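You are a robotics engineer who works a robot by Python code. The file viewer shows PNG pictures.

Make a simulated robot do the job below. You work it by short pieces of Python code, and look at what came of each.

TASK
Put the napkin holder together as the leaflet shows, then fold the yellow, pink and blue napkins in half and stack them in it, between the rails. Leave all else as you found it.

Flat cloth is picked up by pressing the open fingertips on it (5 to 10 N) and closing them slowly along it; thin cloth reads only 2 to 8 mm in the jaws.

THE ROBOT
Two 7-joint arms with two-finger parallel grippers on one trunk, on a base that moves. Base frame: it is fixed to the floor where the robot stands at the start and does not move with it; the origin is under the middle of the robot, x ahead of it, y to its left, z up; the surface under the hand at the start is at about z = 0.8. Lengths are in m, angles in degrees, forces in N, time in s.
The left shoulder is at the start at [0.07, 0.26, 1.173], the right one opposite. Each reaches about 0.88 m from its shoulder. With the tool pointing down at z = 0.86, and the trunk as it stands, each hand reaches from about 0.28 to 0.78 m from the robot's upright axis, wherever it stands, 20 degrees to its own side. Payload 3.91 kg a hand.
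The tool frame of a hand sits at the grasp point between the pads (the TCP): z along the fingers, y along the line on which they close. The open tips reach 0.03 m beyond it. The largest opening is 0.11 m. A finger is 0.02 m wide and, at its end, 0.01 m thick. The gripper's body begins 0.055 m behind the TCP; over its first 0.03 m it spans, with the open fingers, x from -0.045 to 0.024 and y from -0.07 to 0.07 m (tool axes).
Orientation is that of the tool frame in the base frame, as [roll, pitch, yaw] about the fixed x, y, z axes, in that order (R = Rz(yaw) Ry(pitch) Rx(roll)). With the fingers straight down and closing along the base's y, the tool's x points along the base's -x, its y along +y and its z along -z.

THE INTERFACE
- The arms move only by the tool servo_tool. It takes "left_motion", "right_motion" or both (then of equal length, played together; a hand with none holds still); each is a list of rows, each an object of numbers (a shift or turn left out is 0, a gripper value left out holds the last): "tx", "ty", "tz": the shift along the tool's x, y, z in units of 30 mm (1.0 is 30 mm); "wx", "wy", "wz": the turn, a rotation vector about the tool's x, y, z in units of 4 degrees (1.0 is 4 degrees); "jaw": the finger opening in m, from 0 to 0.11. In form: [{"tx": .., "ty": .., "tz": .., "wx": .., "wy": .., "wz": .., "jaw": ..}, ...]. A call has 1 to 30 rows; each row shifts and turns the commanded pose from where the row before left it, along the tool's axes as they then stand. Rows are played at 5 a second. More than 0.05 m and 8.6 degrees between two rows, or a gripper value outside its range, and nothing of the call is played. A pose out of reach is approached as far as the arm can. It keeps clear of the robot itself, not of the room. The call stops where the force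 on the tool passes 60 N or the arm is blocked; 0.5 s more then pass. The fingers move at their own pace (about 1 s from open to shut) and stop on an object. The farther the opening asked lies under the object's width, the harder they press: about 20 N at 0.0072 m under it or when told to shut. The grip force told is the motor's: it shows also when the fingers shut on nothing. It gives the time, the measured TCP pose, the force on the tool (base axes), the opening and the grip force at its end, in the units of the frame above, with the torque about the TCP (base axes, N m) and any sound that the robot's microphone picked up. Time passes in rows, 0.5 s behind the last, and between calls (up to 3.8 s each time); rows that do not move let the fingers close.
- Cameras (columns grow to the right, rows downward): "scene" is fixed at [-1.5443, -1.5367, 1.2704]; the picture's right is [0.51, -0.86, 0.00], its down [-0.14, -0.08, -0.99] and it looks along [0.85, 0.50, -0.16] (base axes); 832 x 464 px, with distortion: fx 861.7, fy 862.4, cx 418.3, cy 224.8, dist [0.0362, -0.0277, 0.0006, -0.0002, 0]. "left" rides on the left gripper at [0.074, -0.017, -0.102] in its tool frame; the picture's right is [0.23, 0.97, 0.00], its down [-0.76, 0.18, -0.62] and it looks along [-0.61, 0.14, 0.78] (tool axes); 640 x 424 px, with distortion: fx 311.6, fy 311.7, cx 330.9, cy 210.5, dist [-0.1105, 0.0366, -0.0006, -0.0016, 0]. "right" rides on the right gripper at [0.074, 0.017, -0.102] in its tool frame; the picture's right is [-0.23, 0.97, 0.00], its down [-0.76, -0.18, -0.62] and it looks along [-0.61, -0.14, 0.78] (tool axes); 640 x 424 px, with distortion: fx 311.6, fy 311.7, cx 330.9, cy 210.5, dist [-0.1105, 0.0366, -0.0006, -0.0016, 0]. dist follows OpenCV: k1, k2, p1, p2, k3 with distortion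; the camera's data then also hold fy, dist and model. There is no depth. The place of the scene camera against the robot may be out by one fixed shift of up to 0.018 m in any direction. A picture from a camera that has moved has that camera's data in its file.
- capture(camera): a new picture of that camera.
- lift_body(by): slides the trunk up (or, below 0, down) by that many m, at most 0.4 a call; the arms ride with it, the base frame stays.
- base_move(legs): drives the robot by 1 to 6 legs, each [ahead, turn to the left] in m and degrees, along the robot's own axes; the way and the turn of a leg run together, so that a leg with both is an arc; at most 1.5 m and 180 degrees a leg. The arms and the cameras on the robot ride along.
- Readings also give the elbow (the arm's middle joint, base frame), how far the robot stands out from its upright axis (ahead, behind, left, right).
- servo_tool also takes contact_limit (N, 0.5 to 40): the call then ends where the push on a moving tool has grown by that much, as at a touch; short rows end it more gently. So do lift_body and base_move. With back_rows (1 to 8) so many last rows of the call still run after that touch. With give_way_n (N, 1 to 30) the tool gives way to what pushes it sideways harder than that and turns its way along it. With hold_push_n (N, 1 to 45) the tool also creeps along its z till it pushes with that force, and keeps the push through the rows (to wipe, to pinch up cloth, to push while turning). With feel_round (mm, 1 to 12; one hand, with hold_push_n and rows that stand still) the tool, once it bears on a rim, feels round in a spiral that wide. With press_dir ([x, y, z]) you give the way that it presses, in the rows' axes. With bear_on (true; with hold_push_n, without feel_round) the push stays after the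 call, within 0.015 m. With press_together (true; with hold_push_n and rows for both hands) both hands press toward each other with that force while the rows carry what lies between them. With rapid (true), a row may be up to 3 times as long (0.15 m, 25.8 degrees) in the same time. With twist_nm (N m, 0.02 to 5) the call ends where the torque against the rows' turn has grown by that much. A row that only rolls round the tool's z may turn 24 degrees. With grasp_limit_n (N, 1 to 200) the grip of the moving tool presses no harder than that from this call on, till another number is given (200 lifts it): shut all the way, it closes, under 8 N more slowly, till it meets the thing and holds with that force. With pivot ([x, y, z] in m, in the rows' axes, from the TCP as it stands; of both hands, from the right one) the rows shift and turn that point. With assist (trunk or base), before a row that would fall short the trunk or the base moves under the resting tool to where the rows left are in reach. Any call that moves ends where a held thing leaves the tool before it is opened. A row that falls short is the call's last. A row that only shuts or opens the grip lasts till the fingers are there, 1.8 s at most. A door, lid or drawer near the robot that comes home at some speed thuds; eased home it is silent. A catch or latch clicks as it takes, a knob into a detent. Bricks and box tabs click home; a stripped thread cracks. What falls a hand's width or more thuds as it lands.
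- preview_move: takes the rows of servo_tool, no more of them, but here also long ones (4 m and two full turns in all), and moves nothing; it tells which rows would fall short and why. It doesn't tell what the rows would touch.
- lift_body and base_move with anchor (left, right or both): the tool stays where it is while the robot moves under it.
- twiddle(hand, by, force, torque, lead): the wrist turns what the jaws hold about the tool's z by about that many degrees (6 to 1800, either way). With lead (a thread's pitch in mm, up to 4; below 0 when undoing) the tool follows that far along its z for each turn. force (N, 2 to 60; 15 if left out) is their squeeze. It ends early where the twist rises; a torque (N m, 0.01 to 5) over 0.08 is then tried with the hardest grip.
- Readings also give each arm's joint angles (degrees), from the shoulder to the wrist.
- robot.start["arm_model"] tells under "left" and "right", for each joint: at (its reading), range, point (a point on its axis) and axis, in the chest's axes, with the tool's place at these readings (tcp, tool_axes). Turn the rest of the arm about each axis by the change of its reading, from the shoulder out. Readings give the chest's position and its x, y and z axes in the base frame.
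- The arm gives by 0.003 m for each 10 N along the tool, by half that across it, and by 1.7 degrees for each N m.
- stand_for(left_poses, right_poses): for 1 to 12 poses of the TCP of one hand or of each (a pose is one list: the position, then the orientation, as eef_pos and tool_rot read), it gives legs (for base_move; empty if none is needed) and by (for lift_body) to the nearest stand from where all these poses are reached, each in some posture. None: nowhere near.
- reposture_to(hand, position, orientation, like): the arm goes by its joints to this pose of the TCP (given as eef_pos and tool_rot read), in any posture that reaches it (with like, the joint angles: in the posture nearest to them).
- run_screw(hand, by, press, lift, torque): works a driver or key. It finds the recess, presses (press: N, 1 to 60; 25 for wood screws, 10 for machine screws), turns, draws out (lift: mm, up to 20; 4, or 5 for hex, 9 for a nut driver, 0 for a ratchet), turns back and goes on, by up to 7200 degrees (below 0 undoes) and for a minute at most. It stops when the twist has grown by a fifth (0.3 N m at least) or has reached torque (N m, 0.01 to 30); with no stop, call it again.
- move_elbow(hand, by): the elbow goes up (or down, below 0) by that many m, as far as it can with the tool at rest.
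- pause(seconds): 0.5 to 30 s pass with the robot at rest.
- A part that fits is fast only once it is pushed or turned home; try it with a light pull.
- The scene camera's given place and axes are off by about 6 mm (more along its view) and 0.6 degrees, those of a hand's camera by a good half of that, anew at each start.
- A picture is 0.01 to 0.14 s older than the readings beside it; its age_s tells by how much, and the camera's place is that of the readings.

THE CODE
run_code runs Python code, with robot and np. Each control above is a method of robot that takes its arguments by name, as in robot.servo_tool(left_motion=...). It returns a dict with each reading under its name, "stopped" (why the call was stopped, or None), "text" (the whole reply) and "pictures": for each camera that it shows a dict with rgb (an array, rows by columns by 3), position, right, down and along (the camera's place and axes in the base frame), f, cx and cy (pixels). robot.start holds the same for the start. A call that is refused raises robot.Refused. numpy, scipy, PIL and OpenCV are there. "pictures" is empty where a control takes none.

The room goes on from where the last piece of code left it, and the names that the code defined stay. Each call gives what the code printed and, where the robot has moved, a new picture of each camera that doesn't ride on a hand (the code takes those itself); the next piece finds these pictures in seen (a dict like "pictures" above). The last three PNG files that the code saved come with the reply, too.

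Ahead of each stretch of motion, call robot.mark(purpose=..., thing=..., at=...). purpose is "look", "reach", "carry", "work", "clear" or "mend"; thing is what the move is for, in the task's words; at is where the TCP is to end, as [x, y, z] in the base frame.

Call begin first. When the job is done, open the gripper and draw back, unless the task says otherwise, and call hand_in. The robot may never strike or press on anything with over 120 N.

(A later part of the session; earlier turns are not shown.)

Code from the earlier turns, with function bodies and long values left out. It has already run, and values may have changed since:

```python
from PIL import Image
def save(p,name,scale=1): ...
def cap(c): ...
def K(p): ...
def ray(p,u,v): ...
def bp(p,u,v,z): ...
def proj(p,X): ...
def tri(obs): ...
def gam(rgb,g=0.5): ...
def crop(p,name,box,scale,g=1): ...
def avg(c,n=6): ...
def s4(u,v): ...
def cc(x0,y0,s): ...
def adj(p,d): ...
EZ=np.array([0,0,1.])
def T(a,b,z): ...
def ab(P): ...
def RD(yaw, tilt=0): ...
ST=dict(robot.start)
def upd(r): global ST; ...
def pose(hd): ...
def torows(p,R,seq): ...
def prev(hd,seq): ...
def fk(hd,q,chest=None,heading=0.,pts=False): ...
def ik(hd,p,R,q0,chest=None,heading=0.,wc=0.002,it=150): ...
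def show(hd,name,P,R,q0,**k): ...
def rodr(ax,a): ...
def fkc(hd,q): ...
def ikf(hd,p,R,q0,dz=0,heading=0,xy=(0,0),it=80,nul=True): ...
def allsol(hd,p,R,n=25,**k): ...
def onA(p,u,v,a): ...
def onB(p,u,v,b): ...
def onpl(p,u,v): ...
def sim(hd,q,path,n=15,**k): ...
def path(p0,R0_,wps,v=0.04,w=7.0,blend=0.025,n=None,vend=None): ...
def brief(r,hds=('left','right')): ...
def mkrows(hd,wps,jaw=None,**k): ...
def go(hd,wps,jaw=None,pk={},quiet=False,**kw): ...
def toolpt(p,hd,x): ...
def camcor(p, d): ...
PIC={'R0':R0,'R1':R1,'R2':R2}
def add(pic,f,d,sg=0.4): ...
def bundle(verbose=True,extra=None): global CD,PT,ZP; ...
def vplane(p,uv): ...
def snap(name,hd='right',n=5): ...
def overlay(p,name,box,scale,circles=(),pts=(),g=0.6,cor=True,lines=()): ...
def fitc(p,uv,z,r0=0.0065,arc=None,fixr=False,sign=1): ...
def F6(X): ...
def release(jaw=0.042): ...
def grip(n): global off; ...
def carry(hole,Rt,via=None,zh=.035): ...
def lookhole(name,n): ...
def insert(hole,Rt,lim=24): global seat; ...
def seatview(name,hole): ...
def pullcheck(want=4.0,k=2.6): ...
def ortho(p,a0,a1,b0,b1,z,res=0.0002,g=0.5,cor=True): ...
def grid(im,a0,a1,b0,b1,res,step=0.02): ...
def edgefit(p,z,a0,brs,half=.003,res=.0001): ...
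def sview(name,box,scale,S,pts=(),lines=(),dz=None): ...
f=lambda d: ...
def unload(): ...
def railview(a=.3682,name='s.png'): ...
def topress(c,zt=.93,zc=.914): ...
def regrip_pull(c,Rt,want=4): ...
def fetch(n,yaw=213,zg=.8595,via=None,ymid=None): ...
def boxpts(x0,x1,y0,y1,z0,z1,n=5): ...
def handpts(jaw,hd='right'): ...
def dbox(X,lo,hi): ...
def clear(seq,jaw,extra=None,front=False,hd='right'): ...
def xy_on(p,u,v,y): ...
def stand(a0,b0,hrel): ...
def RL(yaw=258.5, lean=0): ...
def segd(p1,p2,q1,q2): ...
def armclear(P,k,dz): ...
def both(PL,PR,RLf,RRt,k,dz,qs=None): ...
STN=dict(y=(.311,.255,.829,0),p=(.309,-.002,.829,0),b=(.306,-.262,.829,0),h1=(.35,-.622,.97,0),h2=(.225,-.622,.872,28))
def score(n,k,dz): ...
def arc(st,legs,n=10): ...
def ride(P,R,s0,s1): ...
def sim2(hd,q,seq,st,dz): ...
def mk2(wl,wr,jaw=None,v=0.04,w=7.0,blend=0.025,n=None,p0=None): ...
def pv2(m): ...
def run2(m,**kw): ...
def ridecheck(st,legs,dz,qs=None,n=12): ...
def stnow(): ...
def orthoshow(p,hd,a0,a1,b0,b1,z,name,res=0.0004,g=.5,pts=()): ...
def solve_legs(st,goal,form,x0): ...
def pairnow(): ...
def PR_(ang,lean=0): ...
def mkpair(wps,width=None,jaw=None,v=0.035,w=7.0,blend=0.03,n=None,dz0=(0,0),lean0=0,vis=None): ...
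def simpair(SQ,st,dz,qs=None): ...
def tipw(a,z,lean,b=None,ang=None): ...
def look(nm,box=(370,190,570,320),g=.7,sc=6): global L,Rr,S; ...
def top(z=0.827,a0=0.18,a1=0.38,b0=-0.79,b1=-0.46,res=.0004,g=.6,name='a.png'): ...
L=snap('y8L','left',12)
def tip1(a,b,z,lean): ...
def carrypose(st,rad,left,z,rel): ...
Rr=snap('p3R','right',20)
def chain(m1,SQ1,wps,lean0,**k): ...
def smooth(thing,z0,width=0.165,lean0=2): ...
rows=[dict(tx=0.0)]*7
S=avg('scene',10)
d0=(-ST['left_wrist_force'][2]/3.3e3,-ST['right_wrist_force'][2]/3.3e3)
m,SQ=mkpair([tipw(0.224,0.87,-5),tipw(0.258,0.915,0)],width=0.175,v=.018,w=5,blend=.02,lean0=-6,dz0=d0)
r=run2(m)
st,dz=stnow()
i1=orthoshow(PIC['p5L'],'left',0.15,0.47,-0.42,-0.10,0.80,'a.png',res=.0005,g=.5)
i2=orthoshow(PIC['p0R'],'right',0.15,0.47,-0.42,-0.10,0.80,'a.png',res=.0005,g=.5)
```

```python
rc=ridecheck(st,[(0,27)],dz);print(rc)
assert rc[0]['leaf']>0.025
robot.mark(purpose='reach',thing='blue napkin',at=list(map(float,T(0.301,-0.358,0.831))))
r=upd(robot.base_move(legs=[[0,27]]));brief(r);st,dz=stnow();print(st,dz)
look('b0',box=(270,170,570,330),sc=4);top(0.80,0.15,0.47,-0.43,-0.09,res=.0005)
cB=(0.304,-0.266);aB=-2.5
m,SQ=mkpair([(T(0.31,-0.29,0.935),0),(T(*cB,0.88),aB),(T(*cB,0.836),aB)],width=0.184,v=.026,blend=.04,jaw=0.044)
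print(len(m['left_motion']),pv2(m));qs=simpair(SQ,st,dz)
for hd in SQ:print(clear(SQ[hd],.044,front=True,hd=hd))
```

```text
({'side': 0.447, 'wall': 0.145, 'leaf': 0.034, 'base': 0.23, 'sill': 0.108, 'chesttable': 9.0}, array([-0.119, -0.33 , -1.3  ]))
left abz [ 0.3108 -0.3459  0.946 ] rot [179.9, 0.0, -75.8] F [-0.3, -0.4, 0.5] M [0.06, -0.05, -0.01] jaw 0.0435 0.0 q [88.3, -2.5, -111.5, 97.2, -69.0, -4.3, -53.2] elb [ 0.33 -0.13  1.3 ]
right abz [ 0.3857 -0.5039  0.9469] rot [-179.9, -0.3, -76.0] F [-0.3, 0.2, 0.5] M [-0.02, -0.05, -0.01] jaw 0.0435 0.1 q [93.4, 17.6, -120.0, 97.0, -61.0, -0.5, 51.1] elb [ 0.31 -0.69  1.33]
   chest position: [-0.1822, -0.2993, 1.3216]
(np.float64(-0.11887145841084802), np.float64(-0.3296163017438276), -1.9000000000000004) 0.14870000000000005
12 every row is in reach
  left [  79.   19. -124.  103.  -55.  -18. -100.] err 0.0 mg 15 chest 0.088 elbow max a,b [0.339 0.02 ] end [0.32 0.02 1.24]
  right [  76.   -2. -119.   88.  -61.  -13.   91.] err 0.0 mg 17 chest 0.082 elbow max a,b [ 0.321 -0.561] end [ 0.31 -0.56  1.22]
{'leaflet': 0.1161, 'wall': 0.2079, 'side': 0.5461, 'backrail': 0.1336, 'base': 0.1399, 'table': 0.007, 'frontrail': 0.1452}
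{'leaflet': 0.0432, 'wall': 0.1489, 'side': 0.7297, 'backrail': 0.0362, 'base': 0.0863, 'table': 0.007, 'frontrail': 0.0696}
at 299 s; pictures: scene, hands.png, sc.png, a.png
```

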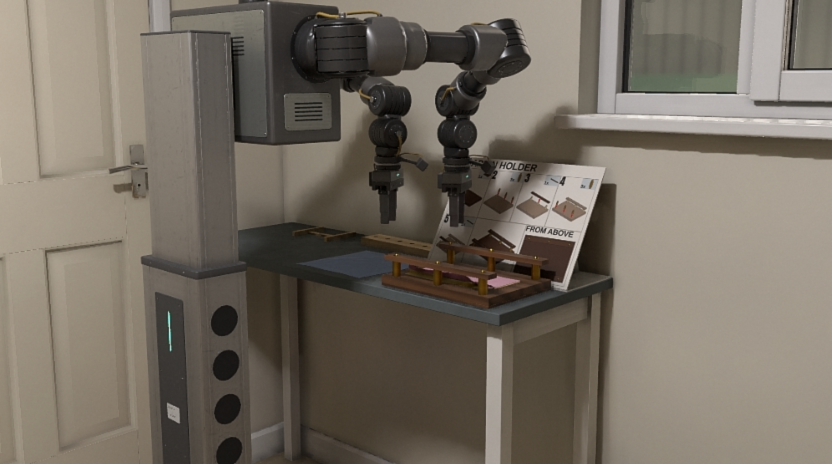

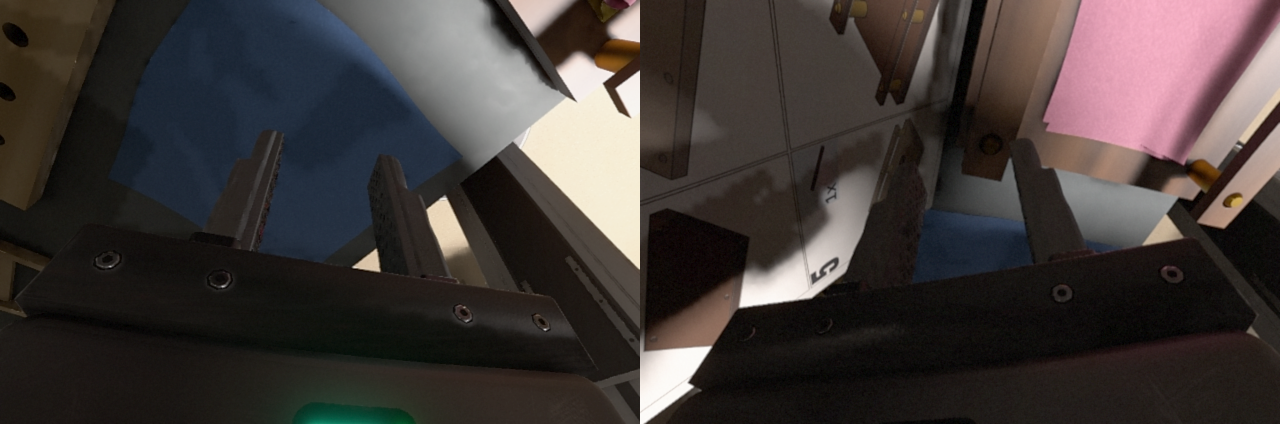

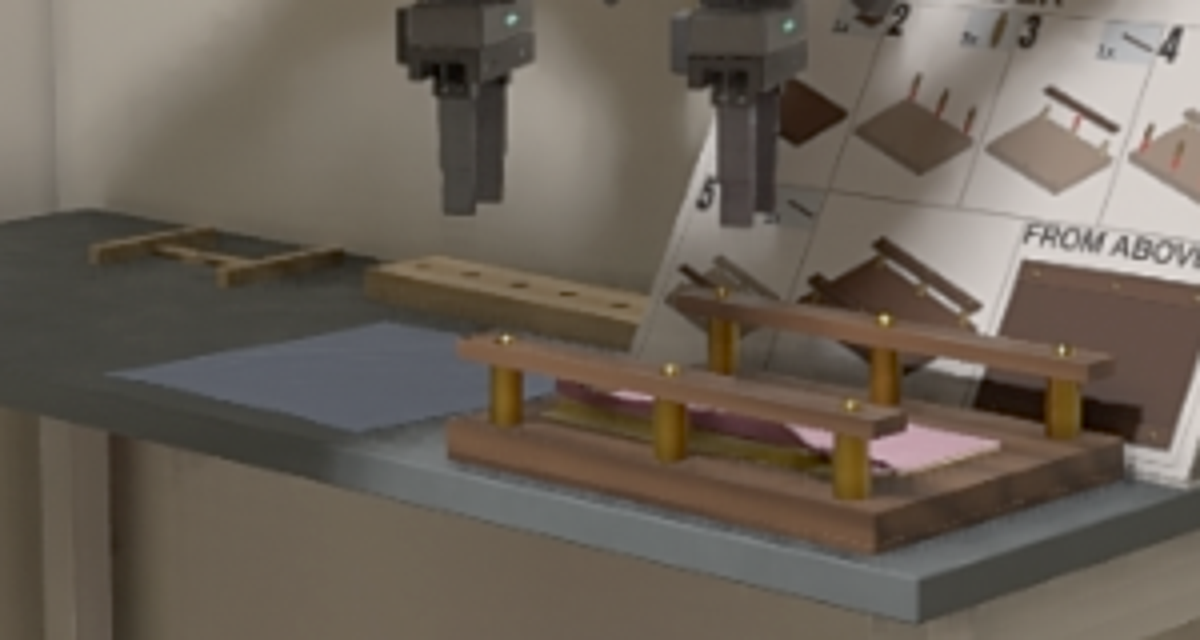

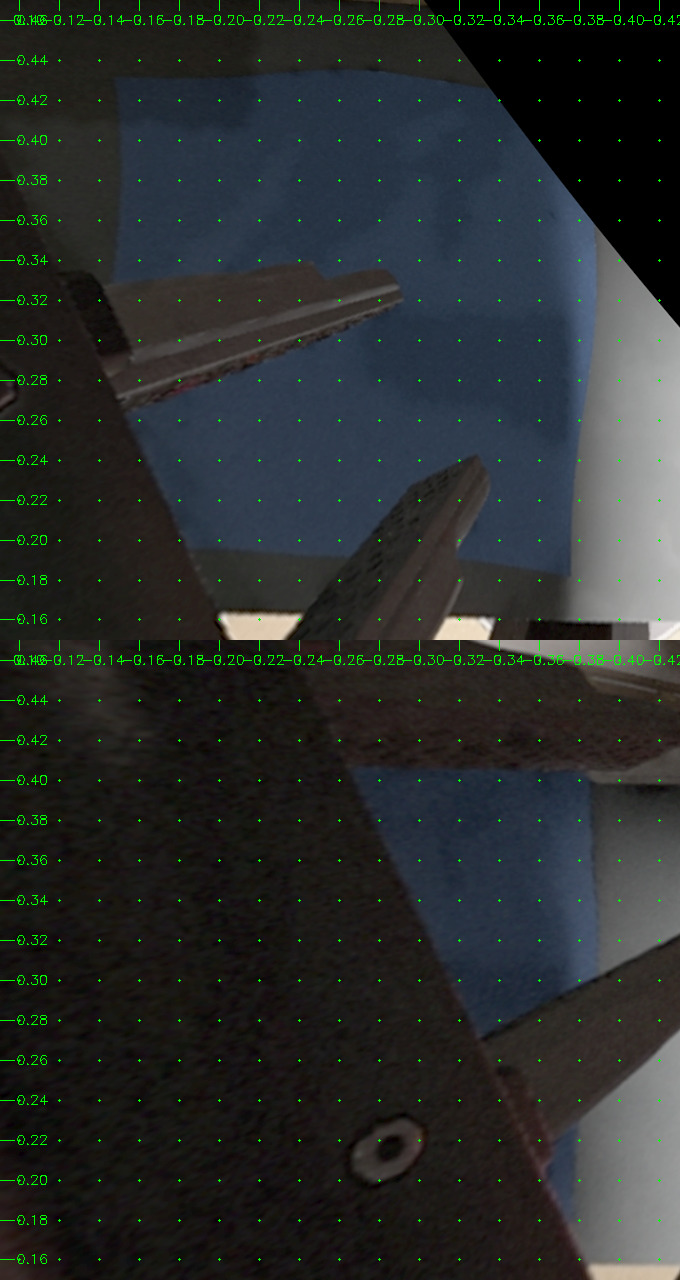

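```python
cB=(0.3055,-0.266)
m,SQ=mkpair([(T(0.31,-0.29,0.935),0),(T(*cB,0.88),aB),(T(*cB,0.836),aB)],width=0.184,v=.026,blend=.04,jaw=0.044)
r=run2(m)
look('b1',box=(270,170,570,330),sc=4,g=.55)
i1=orthoshow(L,'left',0.16,0.46,-0.28,-0.11,0.80,'a.png',pts=[ab(pose('left')[0])[:2]])
i2=orthoshow(Rr,'right',0.16,0.46,-0.43,-0.26,0.80,'a.png',pts=[ab(pose('right')[0])[:2]])
Image.fromarray(np.hstack([i1,i2])).save('a.png')
```

```text
left abz [ 0.3096 -0.1745  0.8365] rot [179.8, 0.1, -103.8] F [-0.2, -0.6, 0.7] M [0.08, -0.04, -0.01] jaw 0.0435 0.1 q [79.3, 19.6, -123.8, 102.5, -55.2, -17.3, -99.9] elb [0.32 0.02 1.24]
right abz [ 0.3012 -0.3579  0.8362] rot [-179.7, 0.0, -104.1] F [-0.2, 0.3, 0.4] M [-0.03, -0.05, -0.01] jaw 0.0435 0.1 q [76.1, -2.4, -118.6, 87.6, -61.5, -13.0, 91.0] elb [ 0.31 -0.56  1.22]
   left joints allow a turn about the tool's z of: [80.0, -280.0]
   right joints allow a turn about the tool's z of: [90.0, -270.0]
   chest position: [-0.1825, -0.3002, 1.3218]
at 302 s; pictures: scene, hands.png, sc.png, a.png
```

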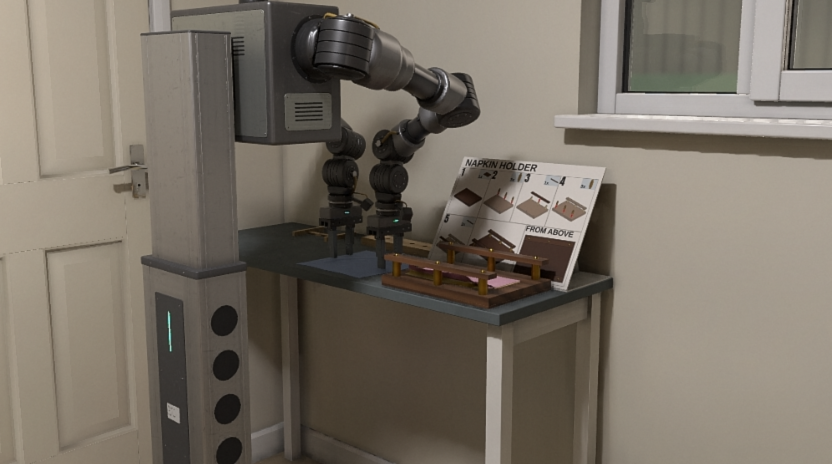

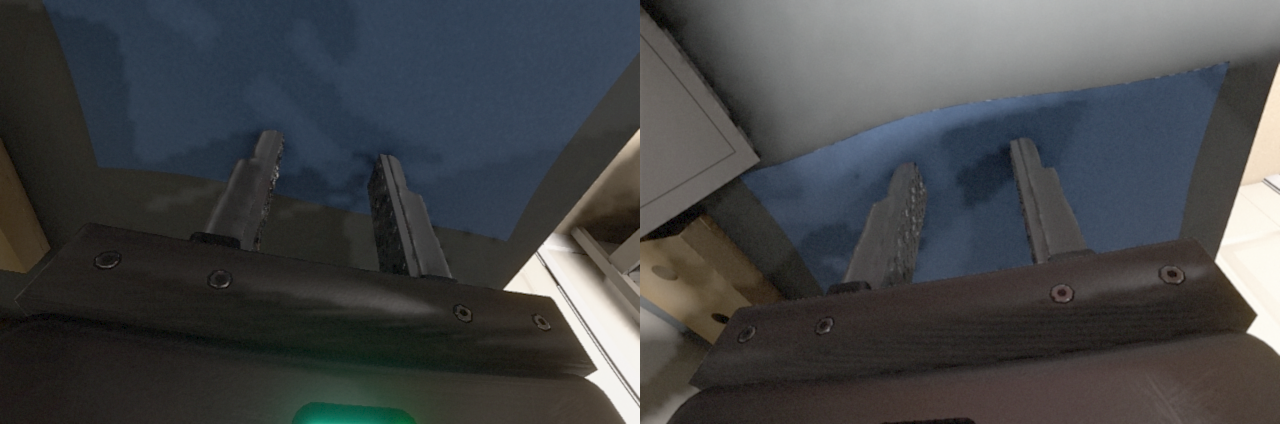

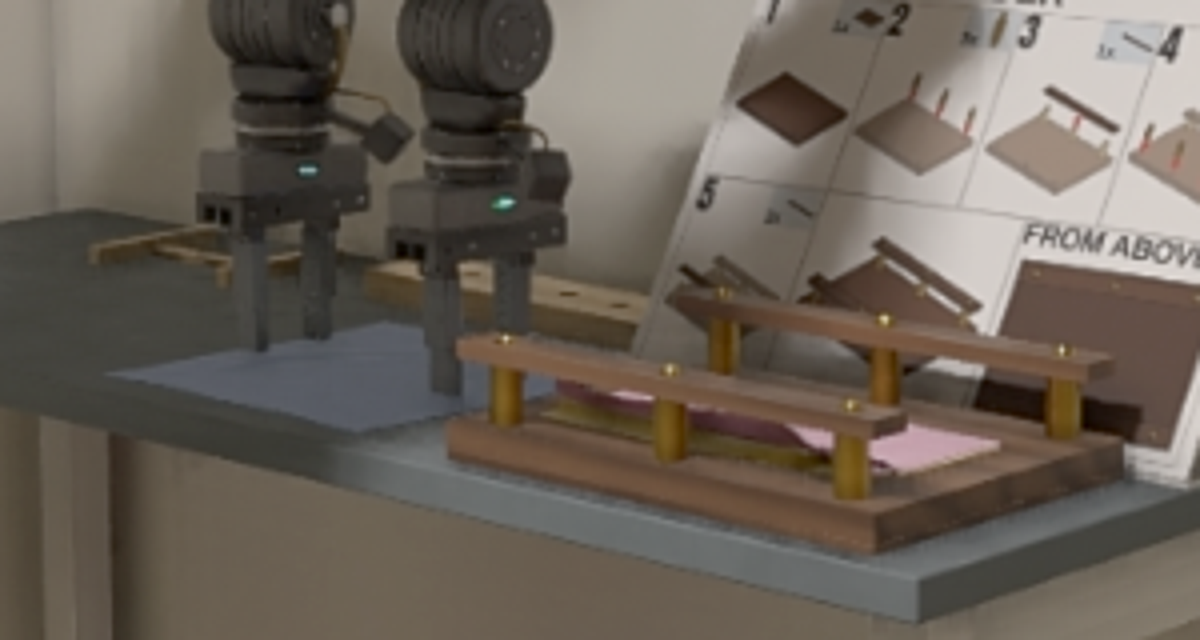

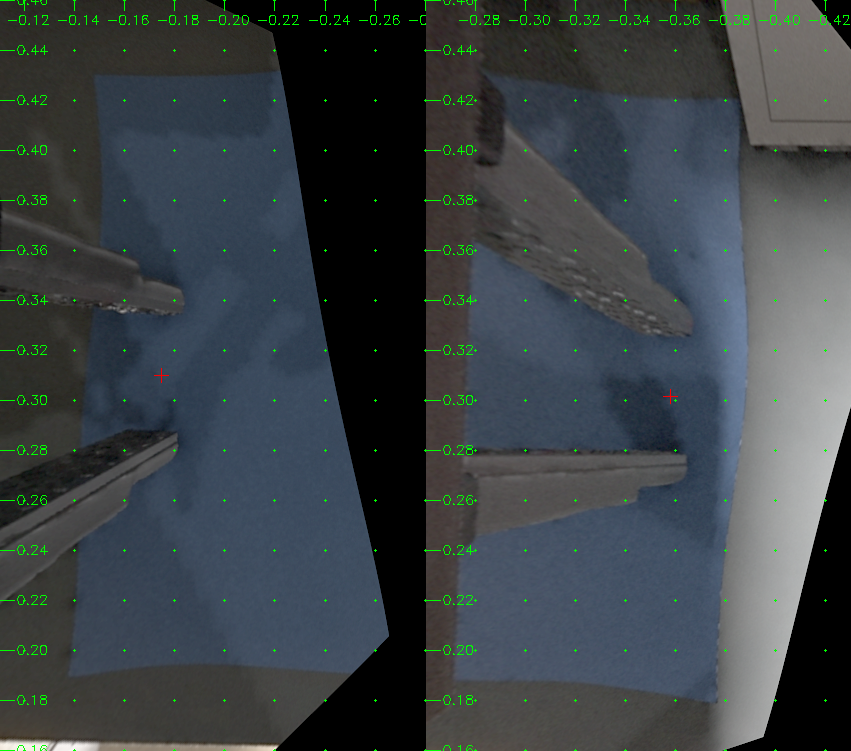

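```python
robot.mark(purpose='work',thing='blue napkin',at=list(map(float,T(0.301,-0.358,0.831))))
rows=[dict(jaw=0.044)]*7+[dict(jaw=float(j)) for j in (0.04,0.035,0.03,0.025,0.02,0.015,0.008,0.0)]+[dict(jaw=0.0)]*2
r=upd(robot.servo_tool(left_motion=rows,right_motion=rows,hold_push_n=8));brief(r)
look('b2',box=(270,170,570,330),sc=4,g=.5)
i1=orthoshow(L,'left',0.16,0.46,-0.28,-0.11,0.80,'a.png',pts=[ab(pose('left')[0])[:2]])
i2=orthoshow(Rr,'right',0.16,0.46,-0.43,-0.26,0.80,'a.png',pts=[ab(pose('right')[0])[:2]])
Image.fromarray(np.hstack([i1,i2])).save('a.png')
```

```text
STOPPED stopped in row 14 (right hand): the held thing left the tool; the commanded pose is now the measured one
left abz [ 0.3097 -0.1744  0.8313] rot [-179.9, 0.1, -104.0] F [-0.8, -0.5, 1.0] M [0.06, -0.06, -0.01] jaw 0.0068 0.0 q [78.6, 19.5, -123.9, 101.9, -54.8, -17.9, -100.6] elb [0.32 0.02 1.23]
right abz [ 0.3017 -0.3571  0.8312] rot [-180.0, -0.1, -104.2] F [-0.3, 0.2, 0.6] M [-0.03, -0.03, -0.01] jaw 0.0085 0.0 q [75.5, -2.6, -118.7, 86.5, -61.3, -12.9, 90.3] elb [ 0.3  -0.56  1.21]
   left joints allow a turn about the tool's z of: [80.0, -280.0]
   right joints allow a turn about the tool's z of: [90.0, -270.0]
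   chest position: [-0.1823, -0.3, 1.3215]
   stopped in row 14 (right hand): the held thing left the tool; the commanded pose is now the measured one
at 307 s; pictures: scene, hands.png, sc.png, a.png
```

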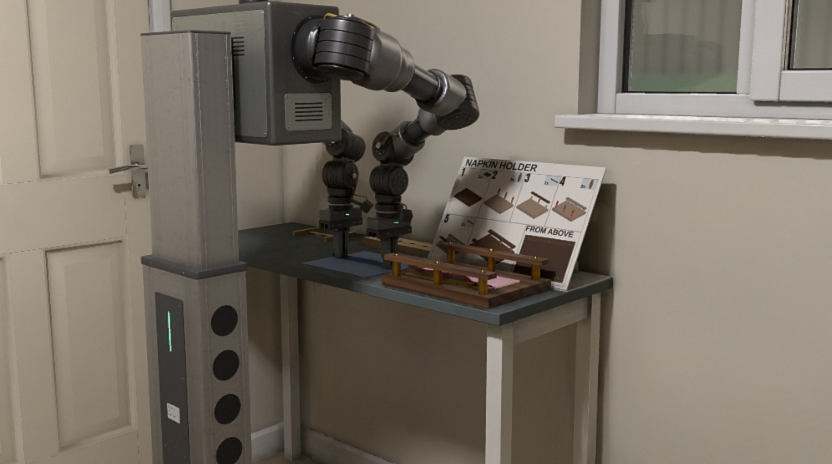

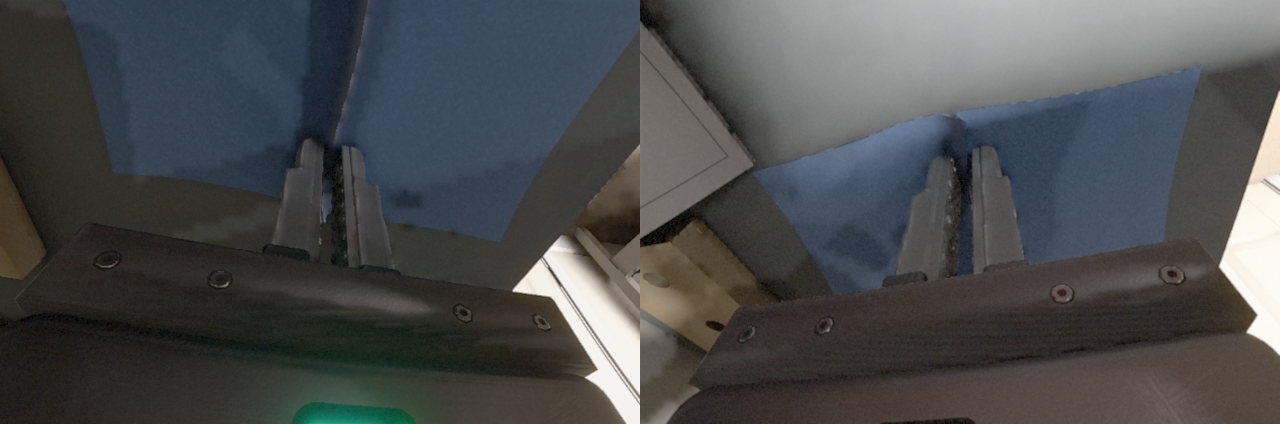

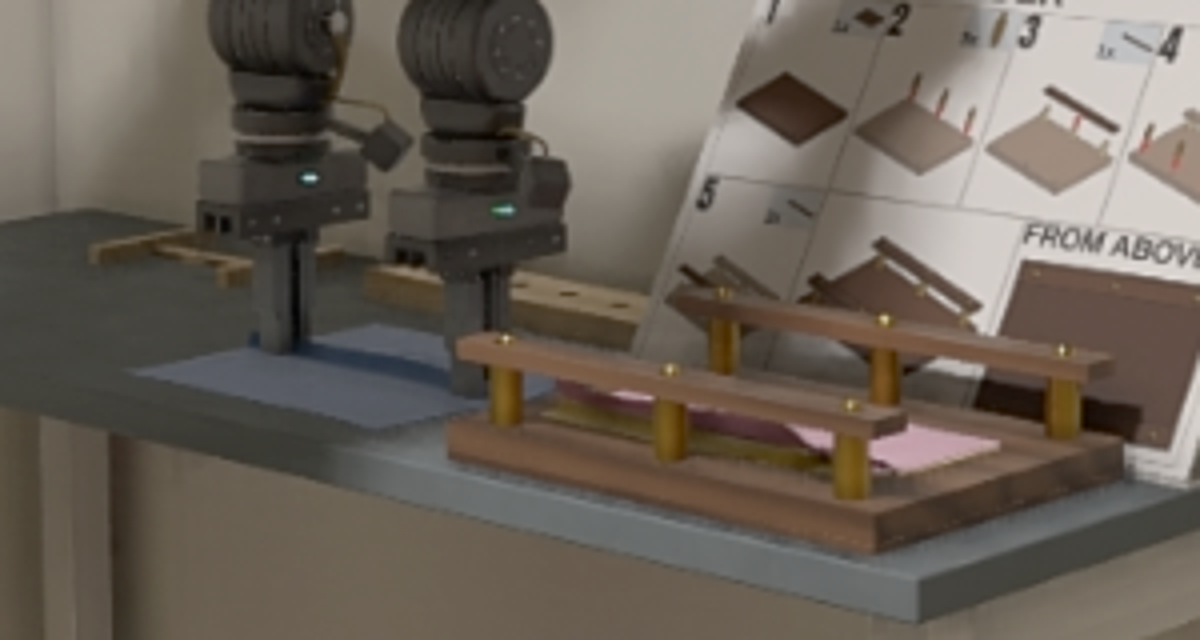

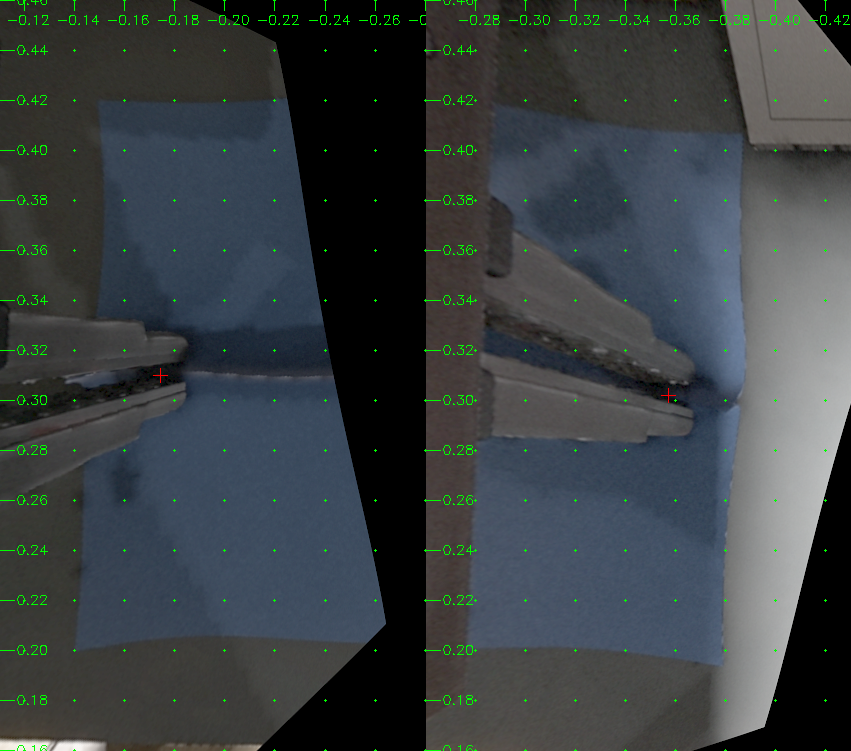

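```python
rows=[dict(tx=0.0)]*3+[dict(jaw=0.0)]*3
r=upd(robot.servo_tool(left_motion=rows,right_motion=rows,hold_push_n=7));brief(r)
look('b3',box=(270,170,570,330),sc=4,g=.5)
Image.fromarray(np.hstack([np.array(Image.fromarray(gam(p_['rgb'][20:220,230:430],.45)).resize((700,700),Image.BICUBIC)) for p_ in(L,Rr)])).save('a.png')
```

```text
left abz [ 0.309  -0.1745  0.8311] rot [-179.7, 0.2, -104.0] F [0.0, -0.2, 5.8] M [0.09, -0.04, -0.03] jaw 0.002 17.0 q [78.5, 19.4, -123.9, 101.8, -54.7, -18.1, -100.6] elb [0.32 0.02 1.23]
right abz [ 0.3008 -0.3574  0.8309] rot [-179.8, -0.1, -104.2] F [-1.1, 0.9, 8.4] M [-0.01, -0.01, -0.01] jaw 0.002 19.8 q [75.3, -2.5, -118.7, 86.4, -61.3, -13.1, 90.2] elb [ 0.3  -0.56  1.21]
   left joints allow a turn about the tool's z of: [80.0, -280.0]
   right joints allow a turn about the tool's z of: [90.0, -270.0]
   chest position: [-0.1837, -0.2998, 1.3218]
at 308 s; pictures: scene, hands.png, sc.png, a.png
```

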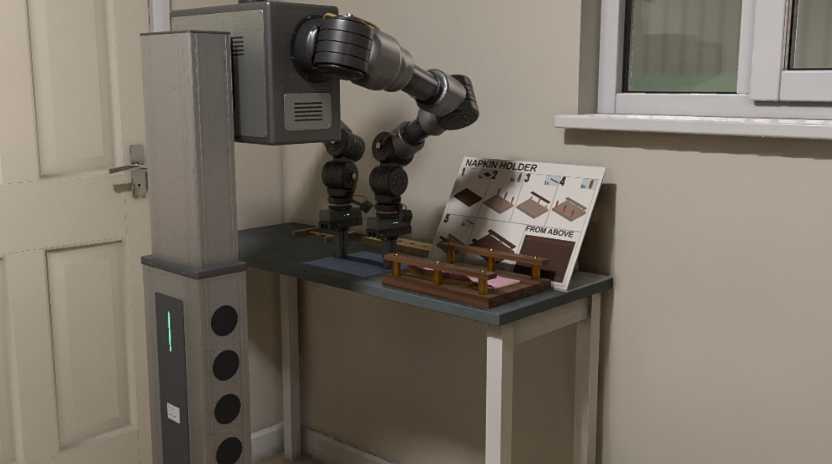

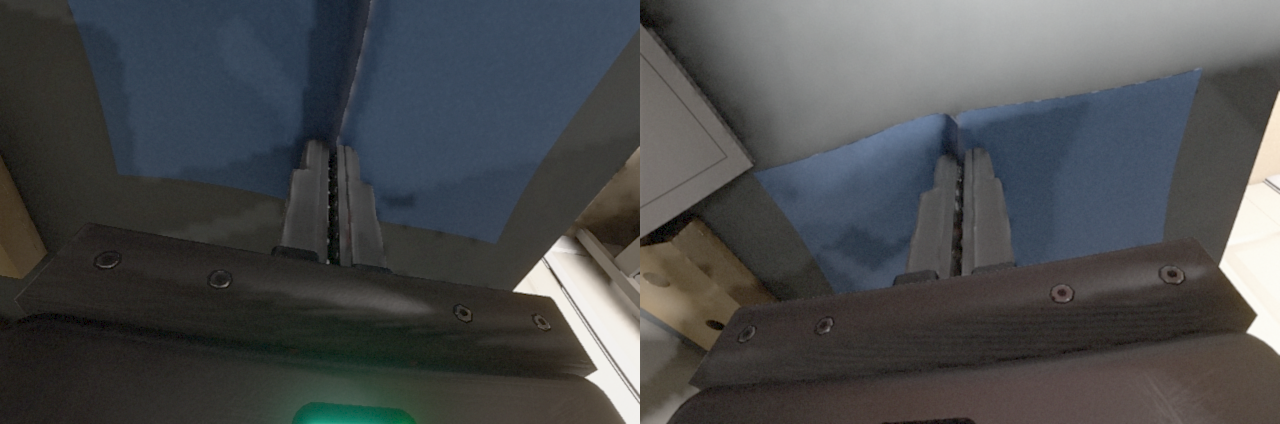

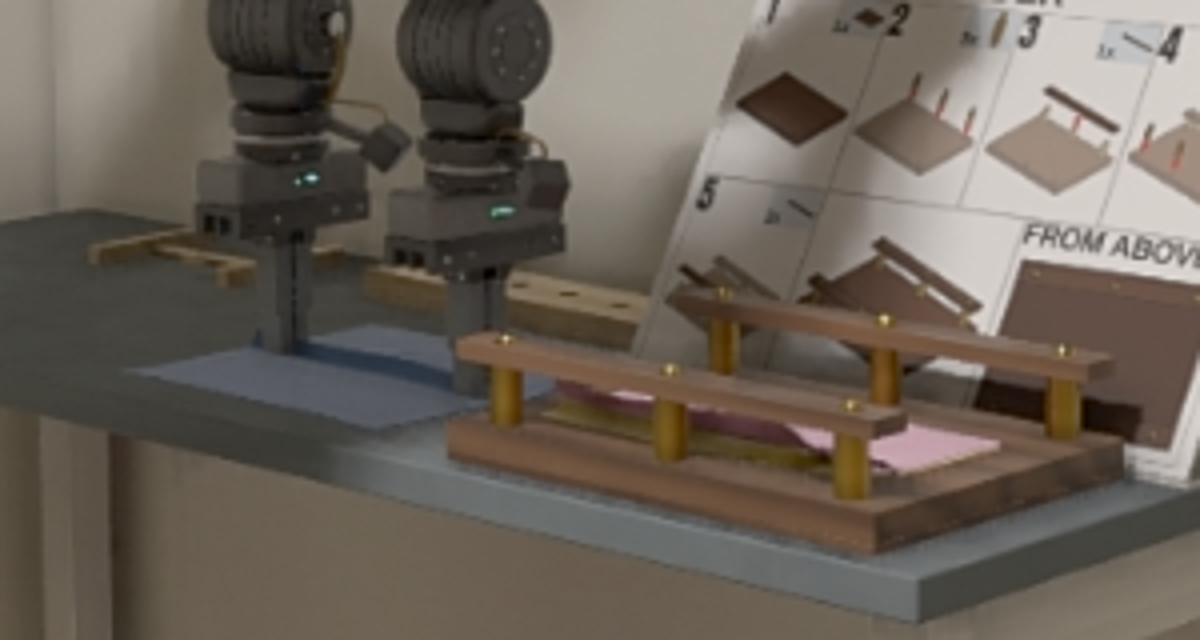

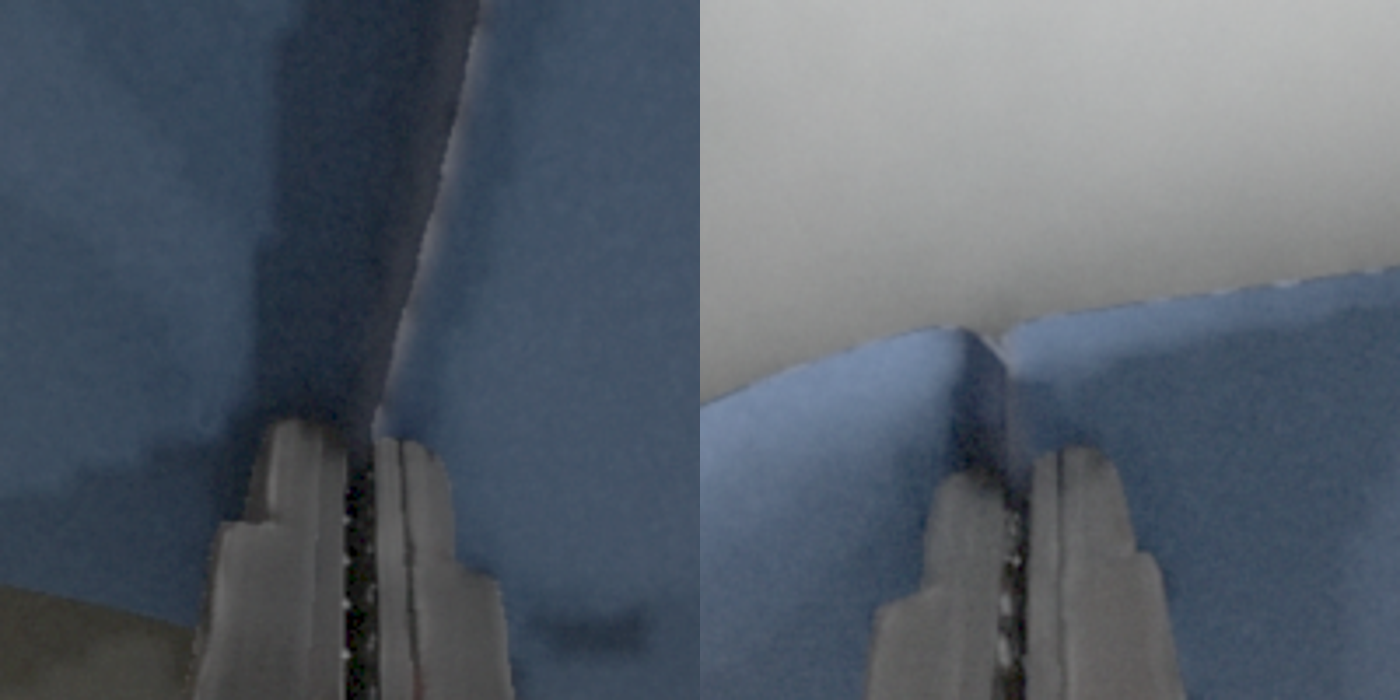

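```python
st,dz=stnow();c,ang,wd=pairnow()
d0=(-ST['left_wrist_force'][2]/3.3e3,-ST['right_wrist_force'][2]/3.3e3)
cp=carrypose(st,0.45,-0.075,1.05,20);print(ab(cp[0]),cp[1])
m,SQ=mkpair([(c+0.19*EZ,ang),cp],dz0=d0,v=.026,blend=.04)
print(len(m['left_motion']),pv2(m));qs=simpair(SQ,st,dz);print(ridecheck(st,[(0,-27)],dz,qs))
print([(round(ab(q)[1]-.032,3),round(q[2]-.145,3)) for q,Q in SQ['right']][6:]);print(clear(SQ['right'],.004,front=True))
robot.mark(purpose='work',thing='blue napkin',at=list(map(float,SQ['right'][-1][0])))
r=run2(m)
assert not r['stopped'] and min(ST['left_grip_width'],ST['right_grip_width'])>0.001
robot.mark(purpose='carry',thing='blue napkin',at=list(map(float,T(0.318,-0.714,0.872))))
r=upd(robot.base_move(legs=[[0,-27]]));brief(r);print(stnow(),pairnow())
look('b4',box=(360,150,610,330),sc=5)
top(0.875,0.14,0.42,-0.80,-0.44,res=.0005)
```

```text
[ 0.3270243  -0.42028391  1.05      ] 18.1
16 every row is in reach
  left [ 102.    0. -107.  109.  -70.    6.  -52.] err 0.0 mg 14 chest 0.091 elbow max a,b [0.332 0.036] end [ 0.33 -0.11  1.39]
  right [ 101.   23. -109.  110.  -73.    5.   66.] err 0.0 mg 10 chest 0.081 elbow max a,b [ 0.32  -0.561] end [ 0.29 -0.72  1.38]
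({'side': 0.443, 'wall': 0.169, 'leaf': 0.111, 'base': 0.231, 'sill': 0.135, 'chesttable': 9.0}, array([ -0.12,  -0.33, -28.9 ]))
[(np.float64(-0.39), np.float64(0.834)), (np.float64(-0.393), np.float64(0.856)), (np.float64(-0.403), np.float64(0.872)), (np.float64(-0.423), np.float64(0.881)), (np.float64(-0.446), np.float64(0.886)), (np.float64(-0.47), np.float64(0.891)), (np.float64(-0.493), np.float64(0.896)), (np.float64(-0.516), np.float64(0.9)), (np.float64(-0.534), np.float64(0.904)), (np.float64(-0.539), np.float64(0.905))]
{'leaflet': 0.0719, 'wall': 0.1755, 'side': 0.729, 'backrail': 0.063, 'base': 0.096, 'table': 0.0056, 'frontrail': 0.069}
left abz [ 0.2998 -0.3339  1.0499] rot [180.0, -0.2, -83.4] F [-0.4, -0.3, 0.5] M [0.04, -0.05, -0.03] jaw 0.002 17.3 q [101.4, 0.6, -106.0, 109.3, -71.2, 5.4, -52.0] elb [ 0.33 -0.11  1.39]
right abz [ 0.3575 -0.5078  1.0491] rot [179.8, 0.2, -83.3] F [-0.2, 0.3, 0.3] M [-0.02, -0.03, -0.02] jaw 0.002 19.8 q [103.6, 22.1, -112.8, 110.4, -69.1, 6.0, 66.7] elb [ 0.29 -0.72  1.4 ]
   left joints allow a turn about the tool's z of: [120.0, -220.0]
   right joints allow a turn about the tool's z of: [100.0, -240.0]
   chest position: [-0.1825, -0.3, 1.3217]
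left abz [ 0.2517 -0.5258  1.0498] rot [179.8, 0.2, -110.6] F [-0.7, -0.3, 0.6] M [0.01, -0.09, 0.0] jaw 0.002 16.8 q [101.3, 0.5, -106.0, 108.9, -71.3, 5.9, -52.4] elb [ 0.38 -0.34  1.39]
right abz [ 0.2231 -0.7069  1.0491] rot [179.9, 0.2, -110.4] F [0.1, 0.2, 0.4] M [-0.01, -0.01, 0.02] jaw 0.002 19.6 q [103.6, 22.1, -112.7, 110.5, -69.2, 6.0, 66.7] elb [ 0.07 -0.87  1.4 ]
   chest position: [-0.1835, -0.3011, 1.3217]
((np.float64(-0.11978649824490416), np.float64(-0.3316393445268874), -28.9), 0.14880000000000004) (array([ 0.10975, -0.6513 ,  1.04945]), np.float64(-8.960960717140635), np.float64(0.1833699539183014))
at 315 s; pictures: scene, hands.png, sc.png, a.png
```

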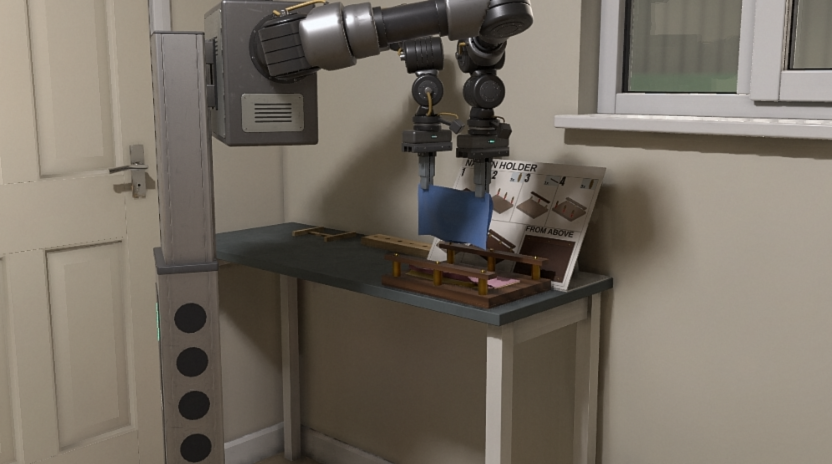

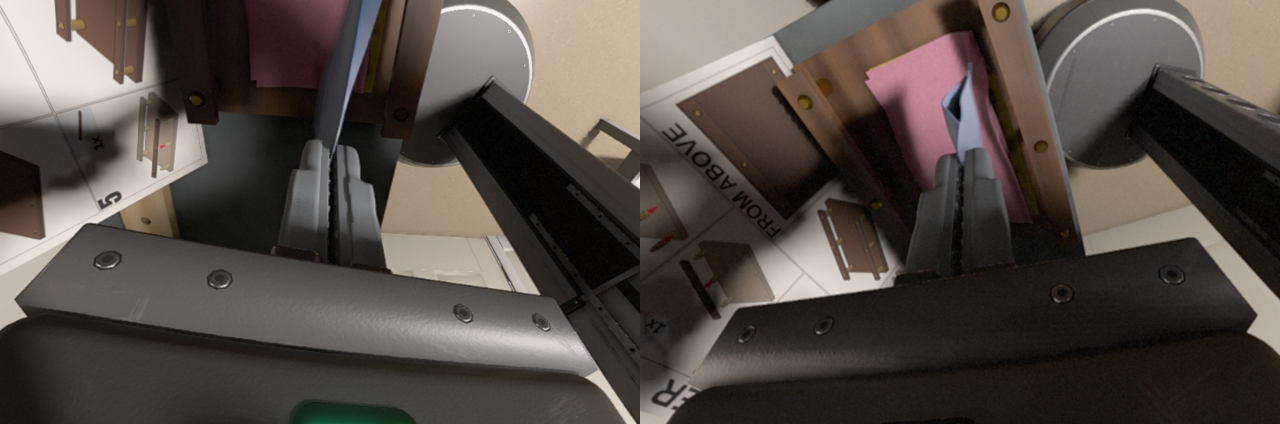

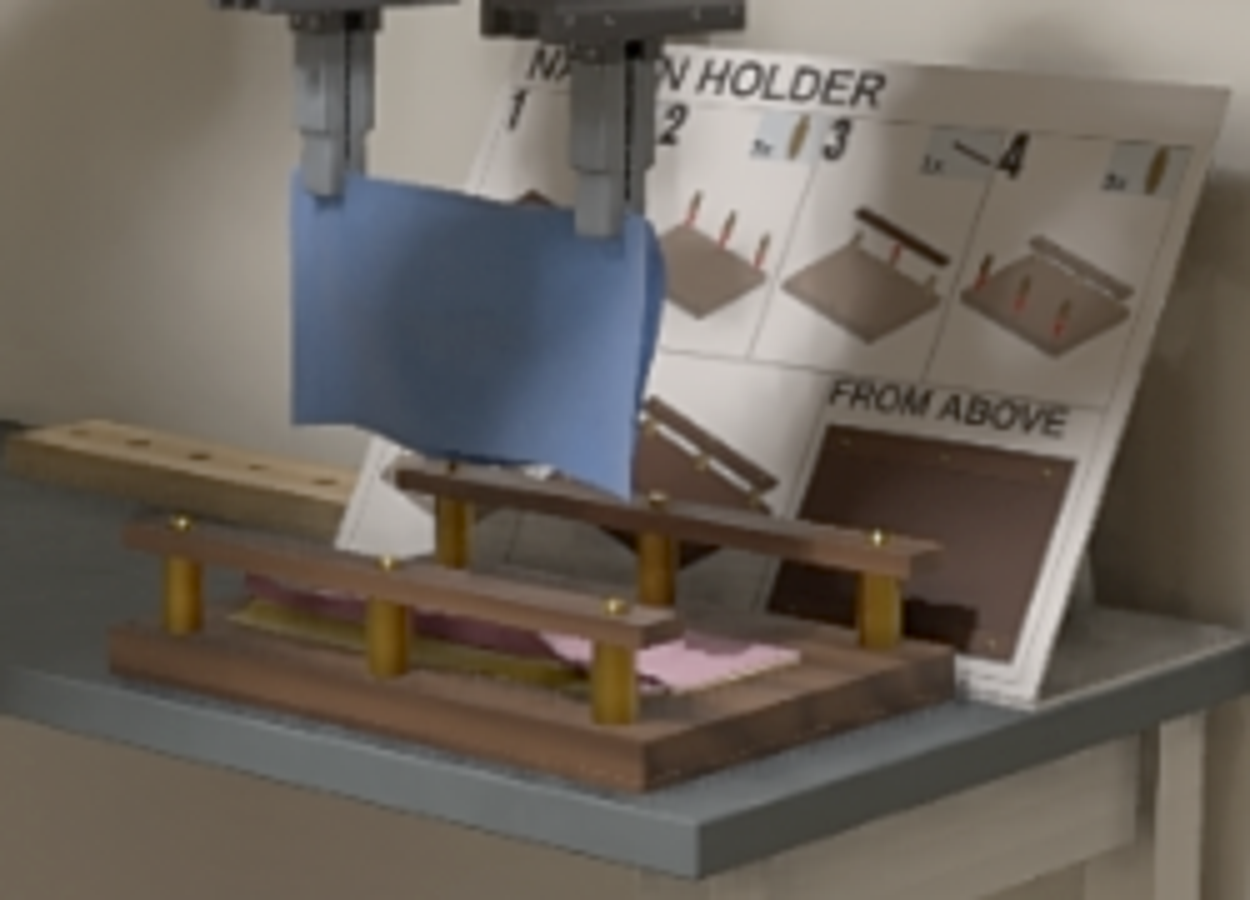

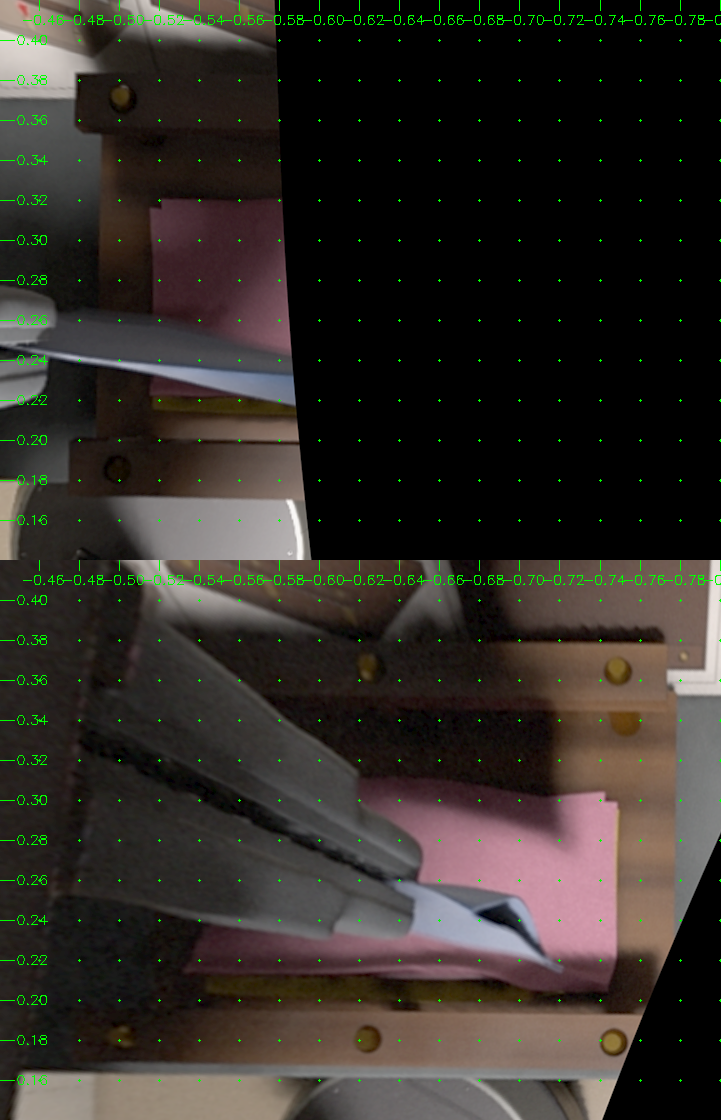

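```python
st,dz=stnow();HB=-0.623
W=[tipw(0.224,0.990,-3),tipw(0.219,0.960,-7),tipw(0.224,0.949,-8),tipw(0.264,0.927,-9)]
m,SQ=mkpair(W,v=.012,w=3,blend=.012)
m_,SQ_=chain(m,SQ,[tipw(0.294,0.892,-9),tipw(0.311,0.846,-8)],-9,v=.011,w=5,blend=.015)
print(len(m['left_motion']),pv2(m_));qs=simpair(SQ_,st,dz)
for hd in SQ_:print(clear(SQ_[hd],.004,front=True,hd=hd),clear(SQ_[hd][-1:],.02,front=True,hd=hd)['backrail'])
r=run2(m);look('b5')
```

```text
13 every row is in reach
  left [  82.    2. -118.   81.  -58.    5.  -72.] err 0.0 mg 13 chest 0.088 elbow max a,b [ 0.395 -0.326] end [ 0.39 -0.33  1.26]
  right [  84.    1. -126.   60.  -61.   16.   35.] err 0.0 mg 15 chest 0.096 elbow max a,b [ 0.152 -0.76 ] end [ 0.15 -0.76  1.27]
{'leaflet': 0.0658, 'wall': 0.2073, 'side': 0.8916, 'backrail': 0.0187, 'base': 0.0203, 'table': 0.0463, 'frontrail': 0.0737} 0.0108
{'leaflet': 0.0672, 'wall': 0.2089, 'side': 1.0732, 'backrail': 0.0203, 'base': 0.0203, 'table': 0.0463, 'frontrail': 0.0728} 0.0124
left abz [ 0.2701 -0.5302  0.9572] rot [171.0, -0.4, -102.2] F [-0.4, -0.7, 0.3] M [0.05, -0.06, -0.02] jaw 0.002 17.2 q [91.6, 2.8, -114.1, 97.1, -60.7, 6.1, -57.8] elb [ 0.4  -0.33  1.32]
right abz [ 0.2688 -0.7138  0.957 ] rot [171.1, -0.1, -102.1] F [0.1, 0.6, 0.4] M [-0.04, -0.02, 0.01] jaw 0.002 20.0 q [93.5, 11.0, -119.3, 84.1, -68.2, 12.4, 44.2] elb [ 0.12 -0.81  1.33]
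   left joints allow a turn about the tool's z of: [130.0, -230.0]
   right joints allow a turn about the tool's z of: [130.0, -230.0]
   chest position: [-0.1824, -0.3004, 1.3195]
at 318 s; pictures: scene, hands.png, sc.png
```

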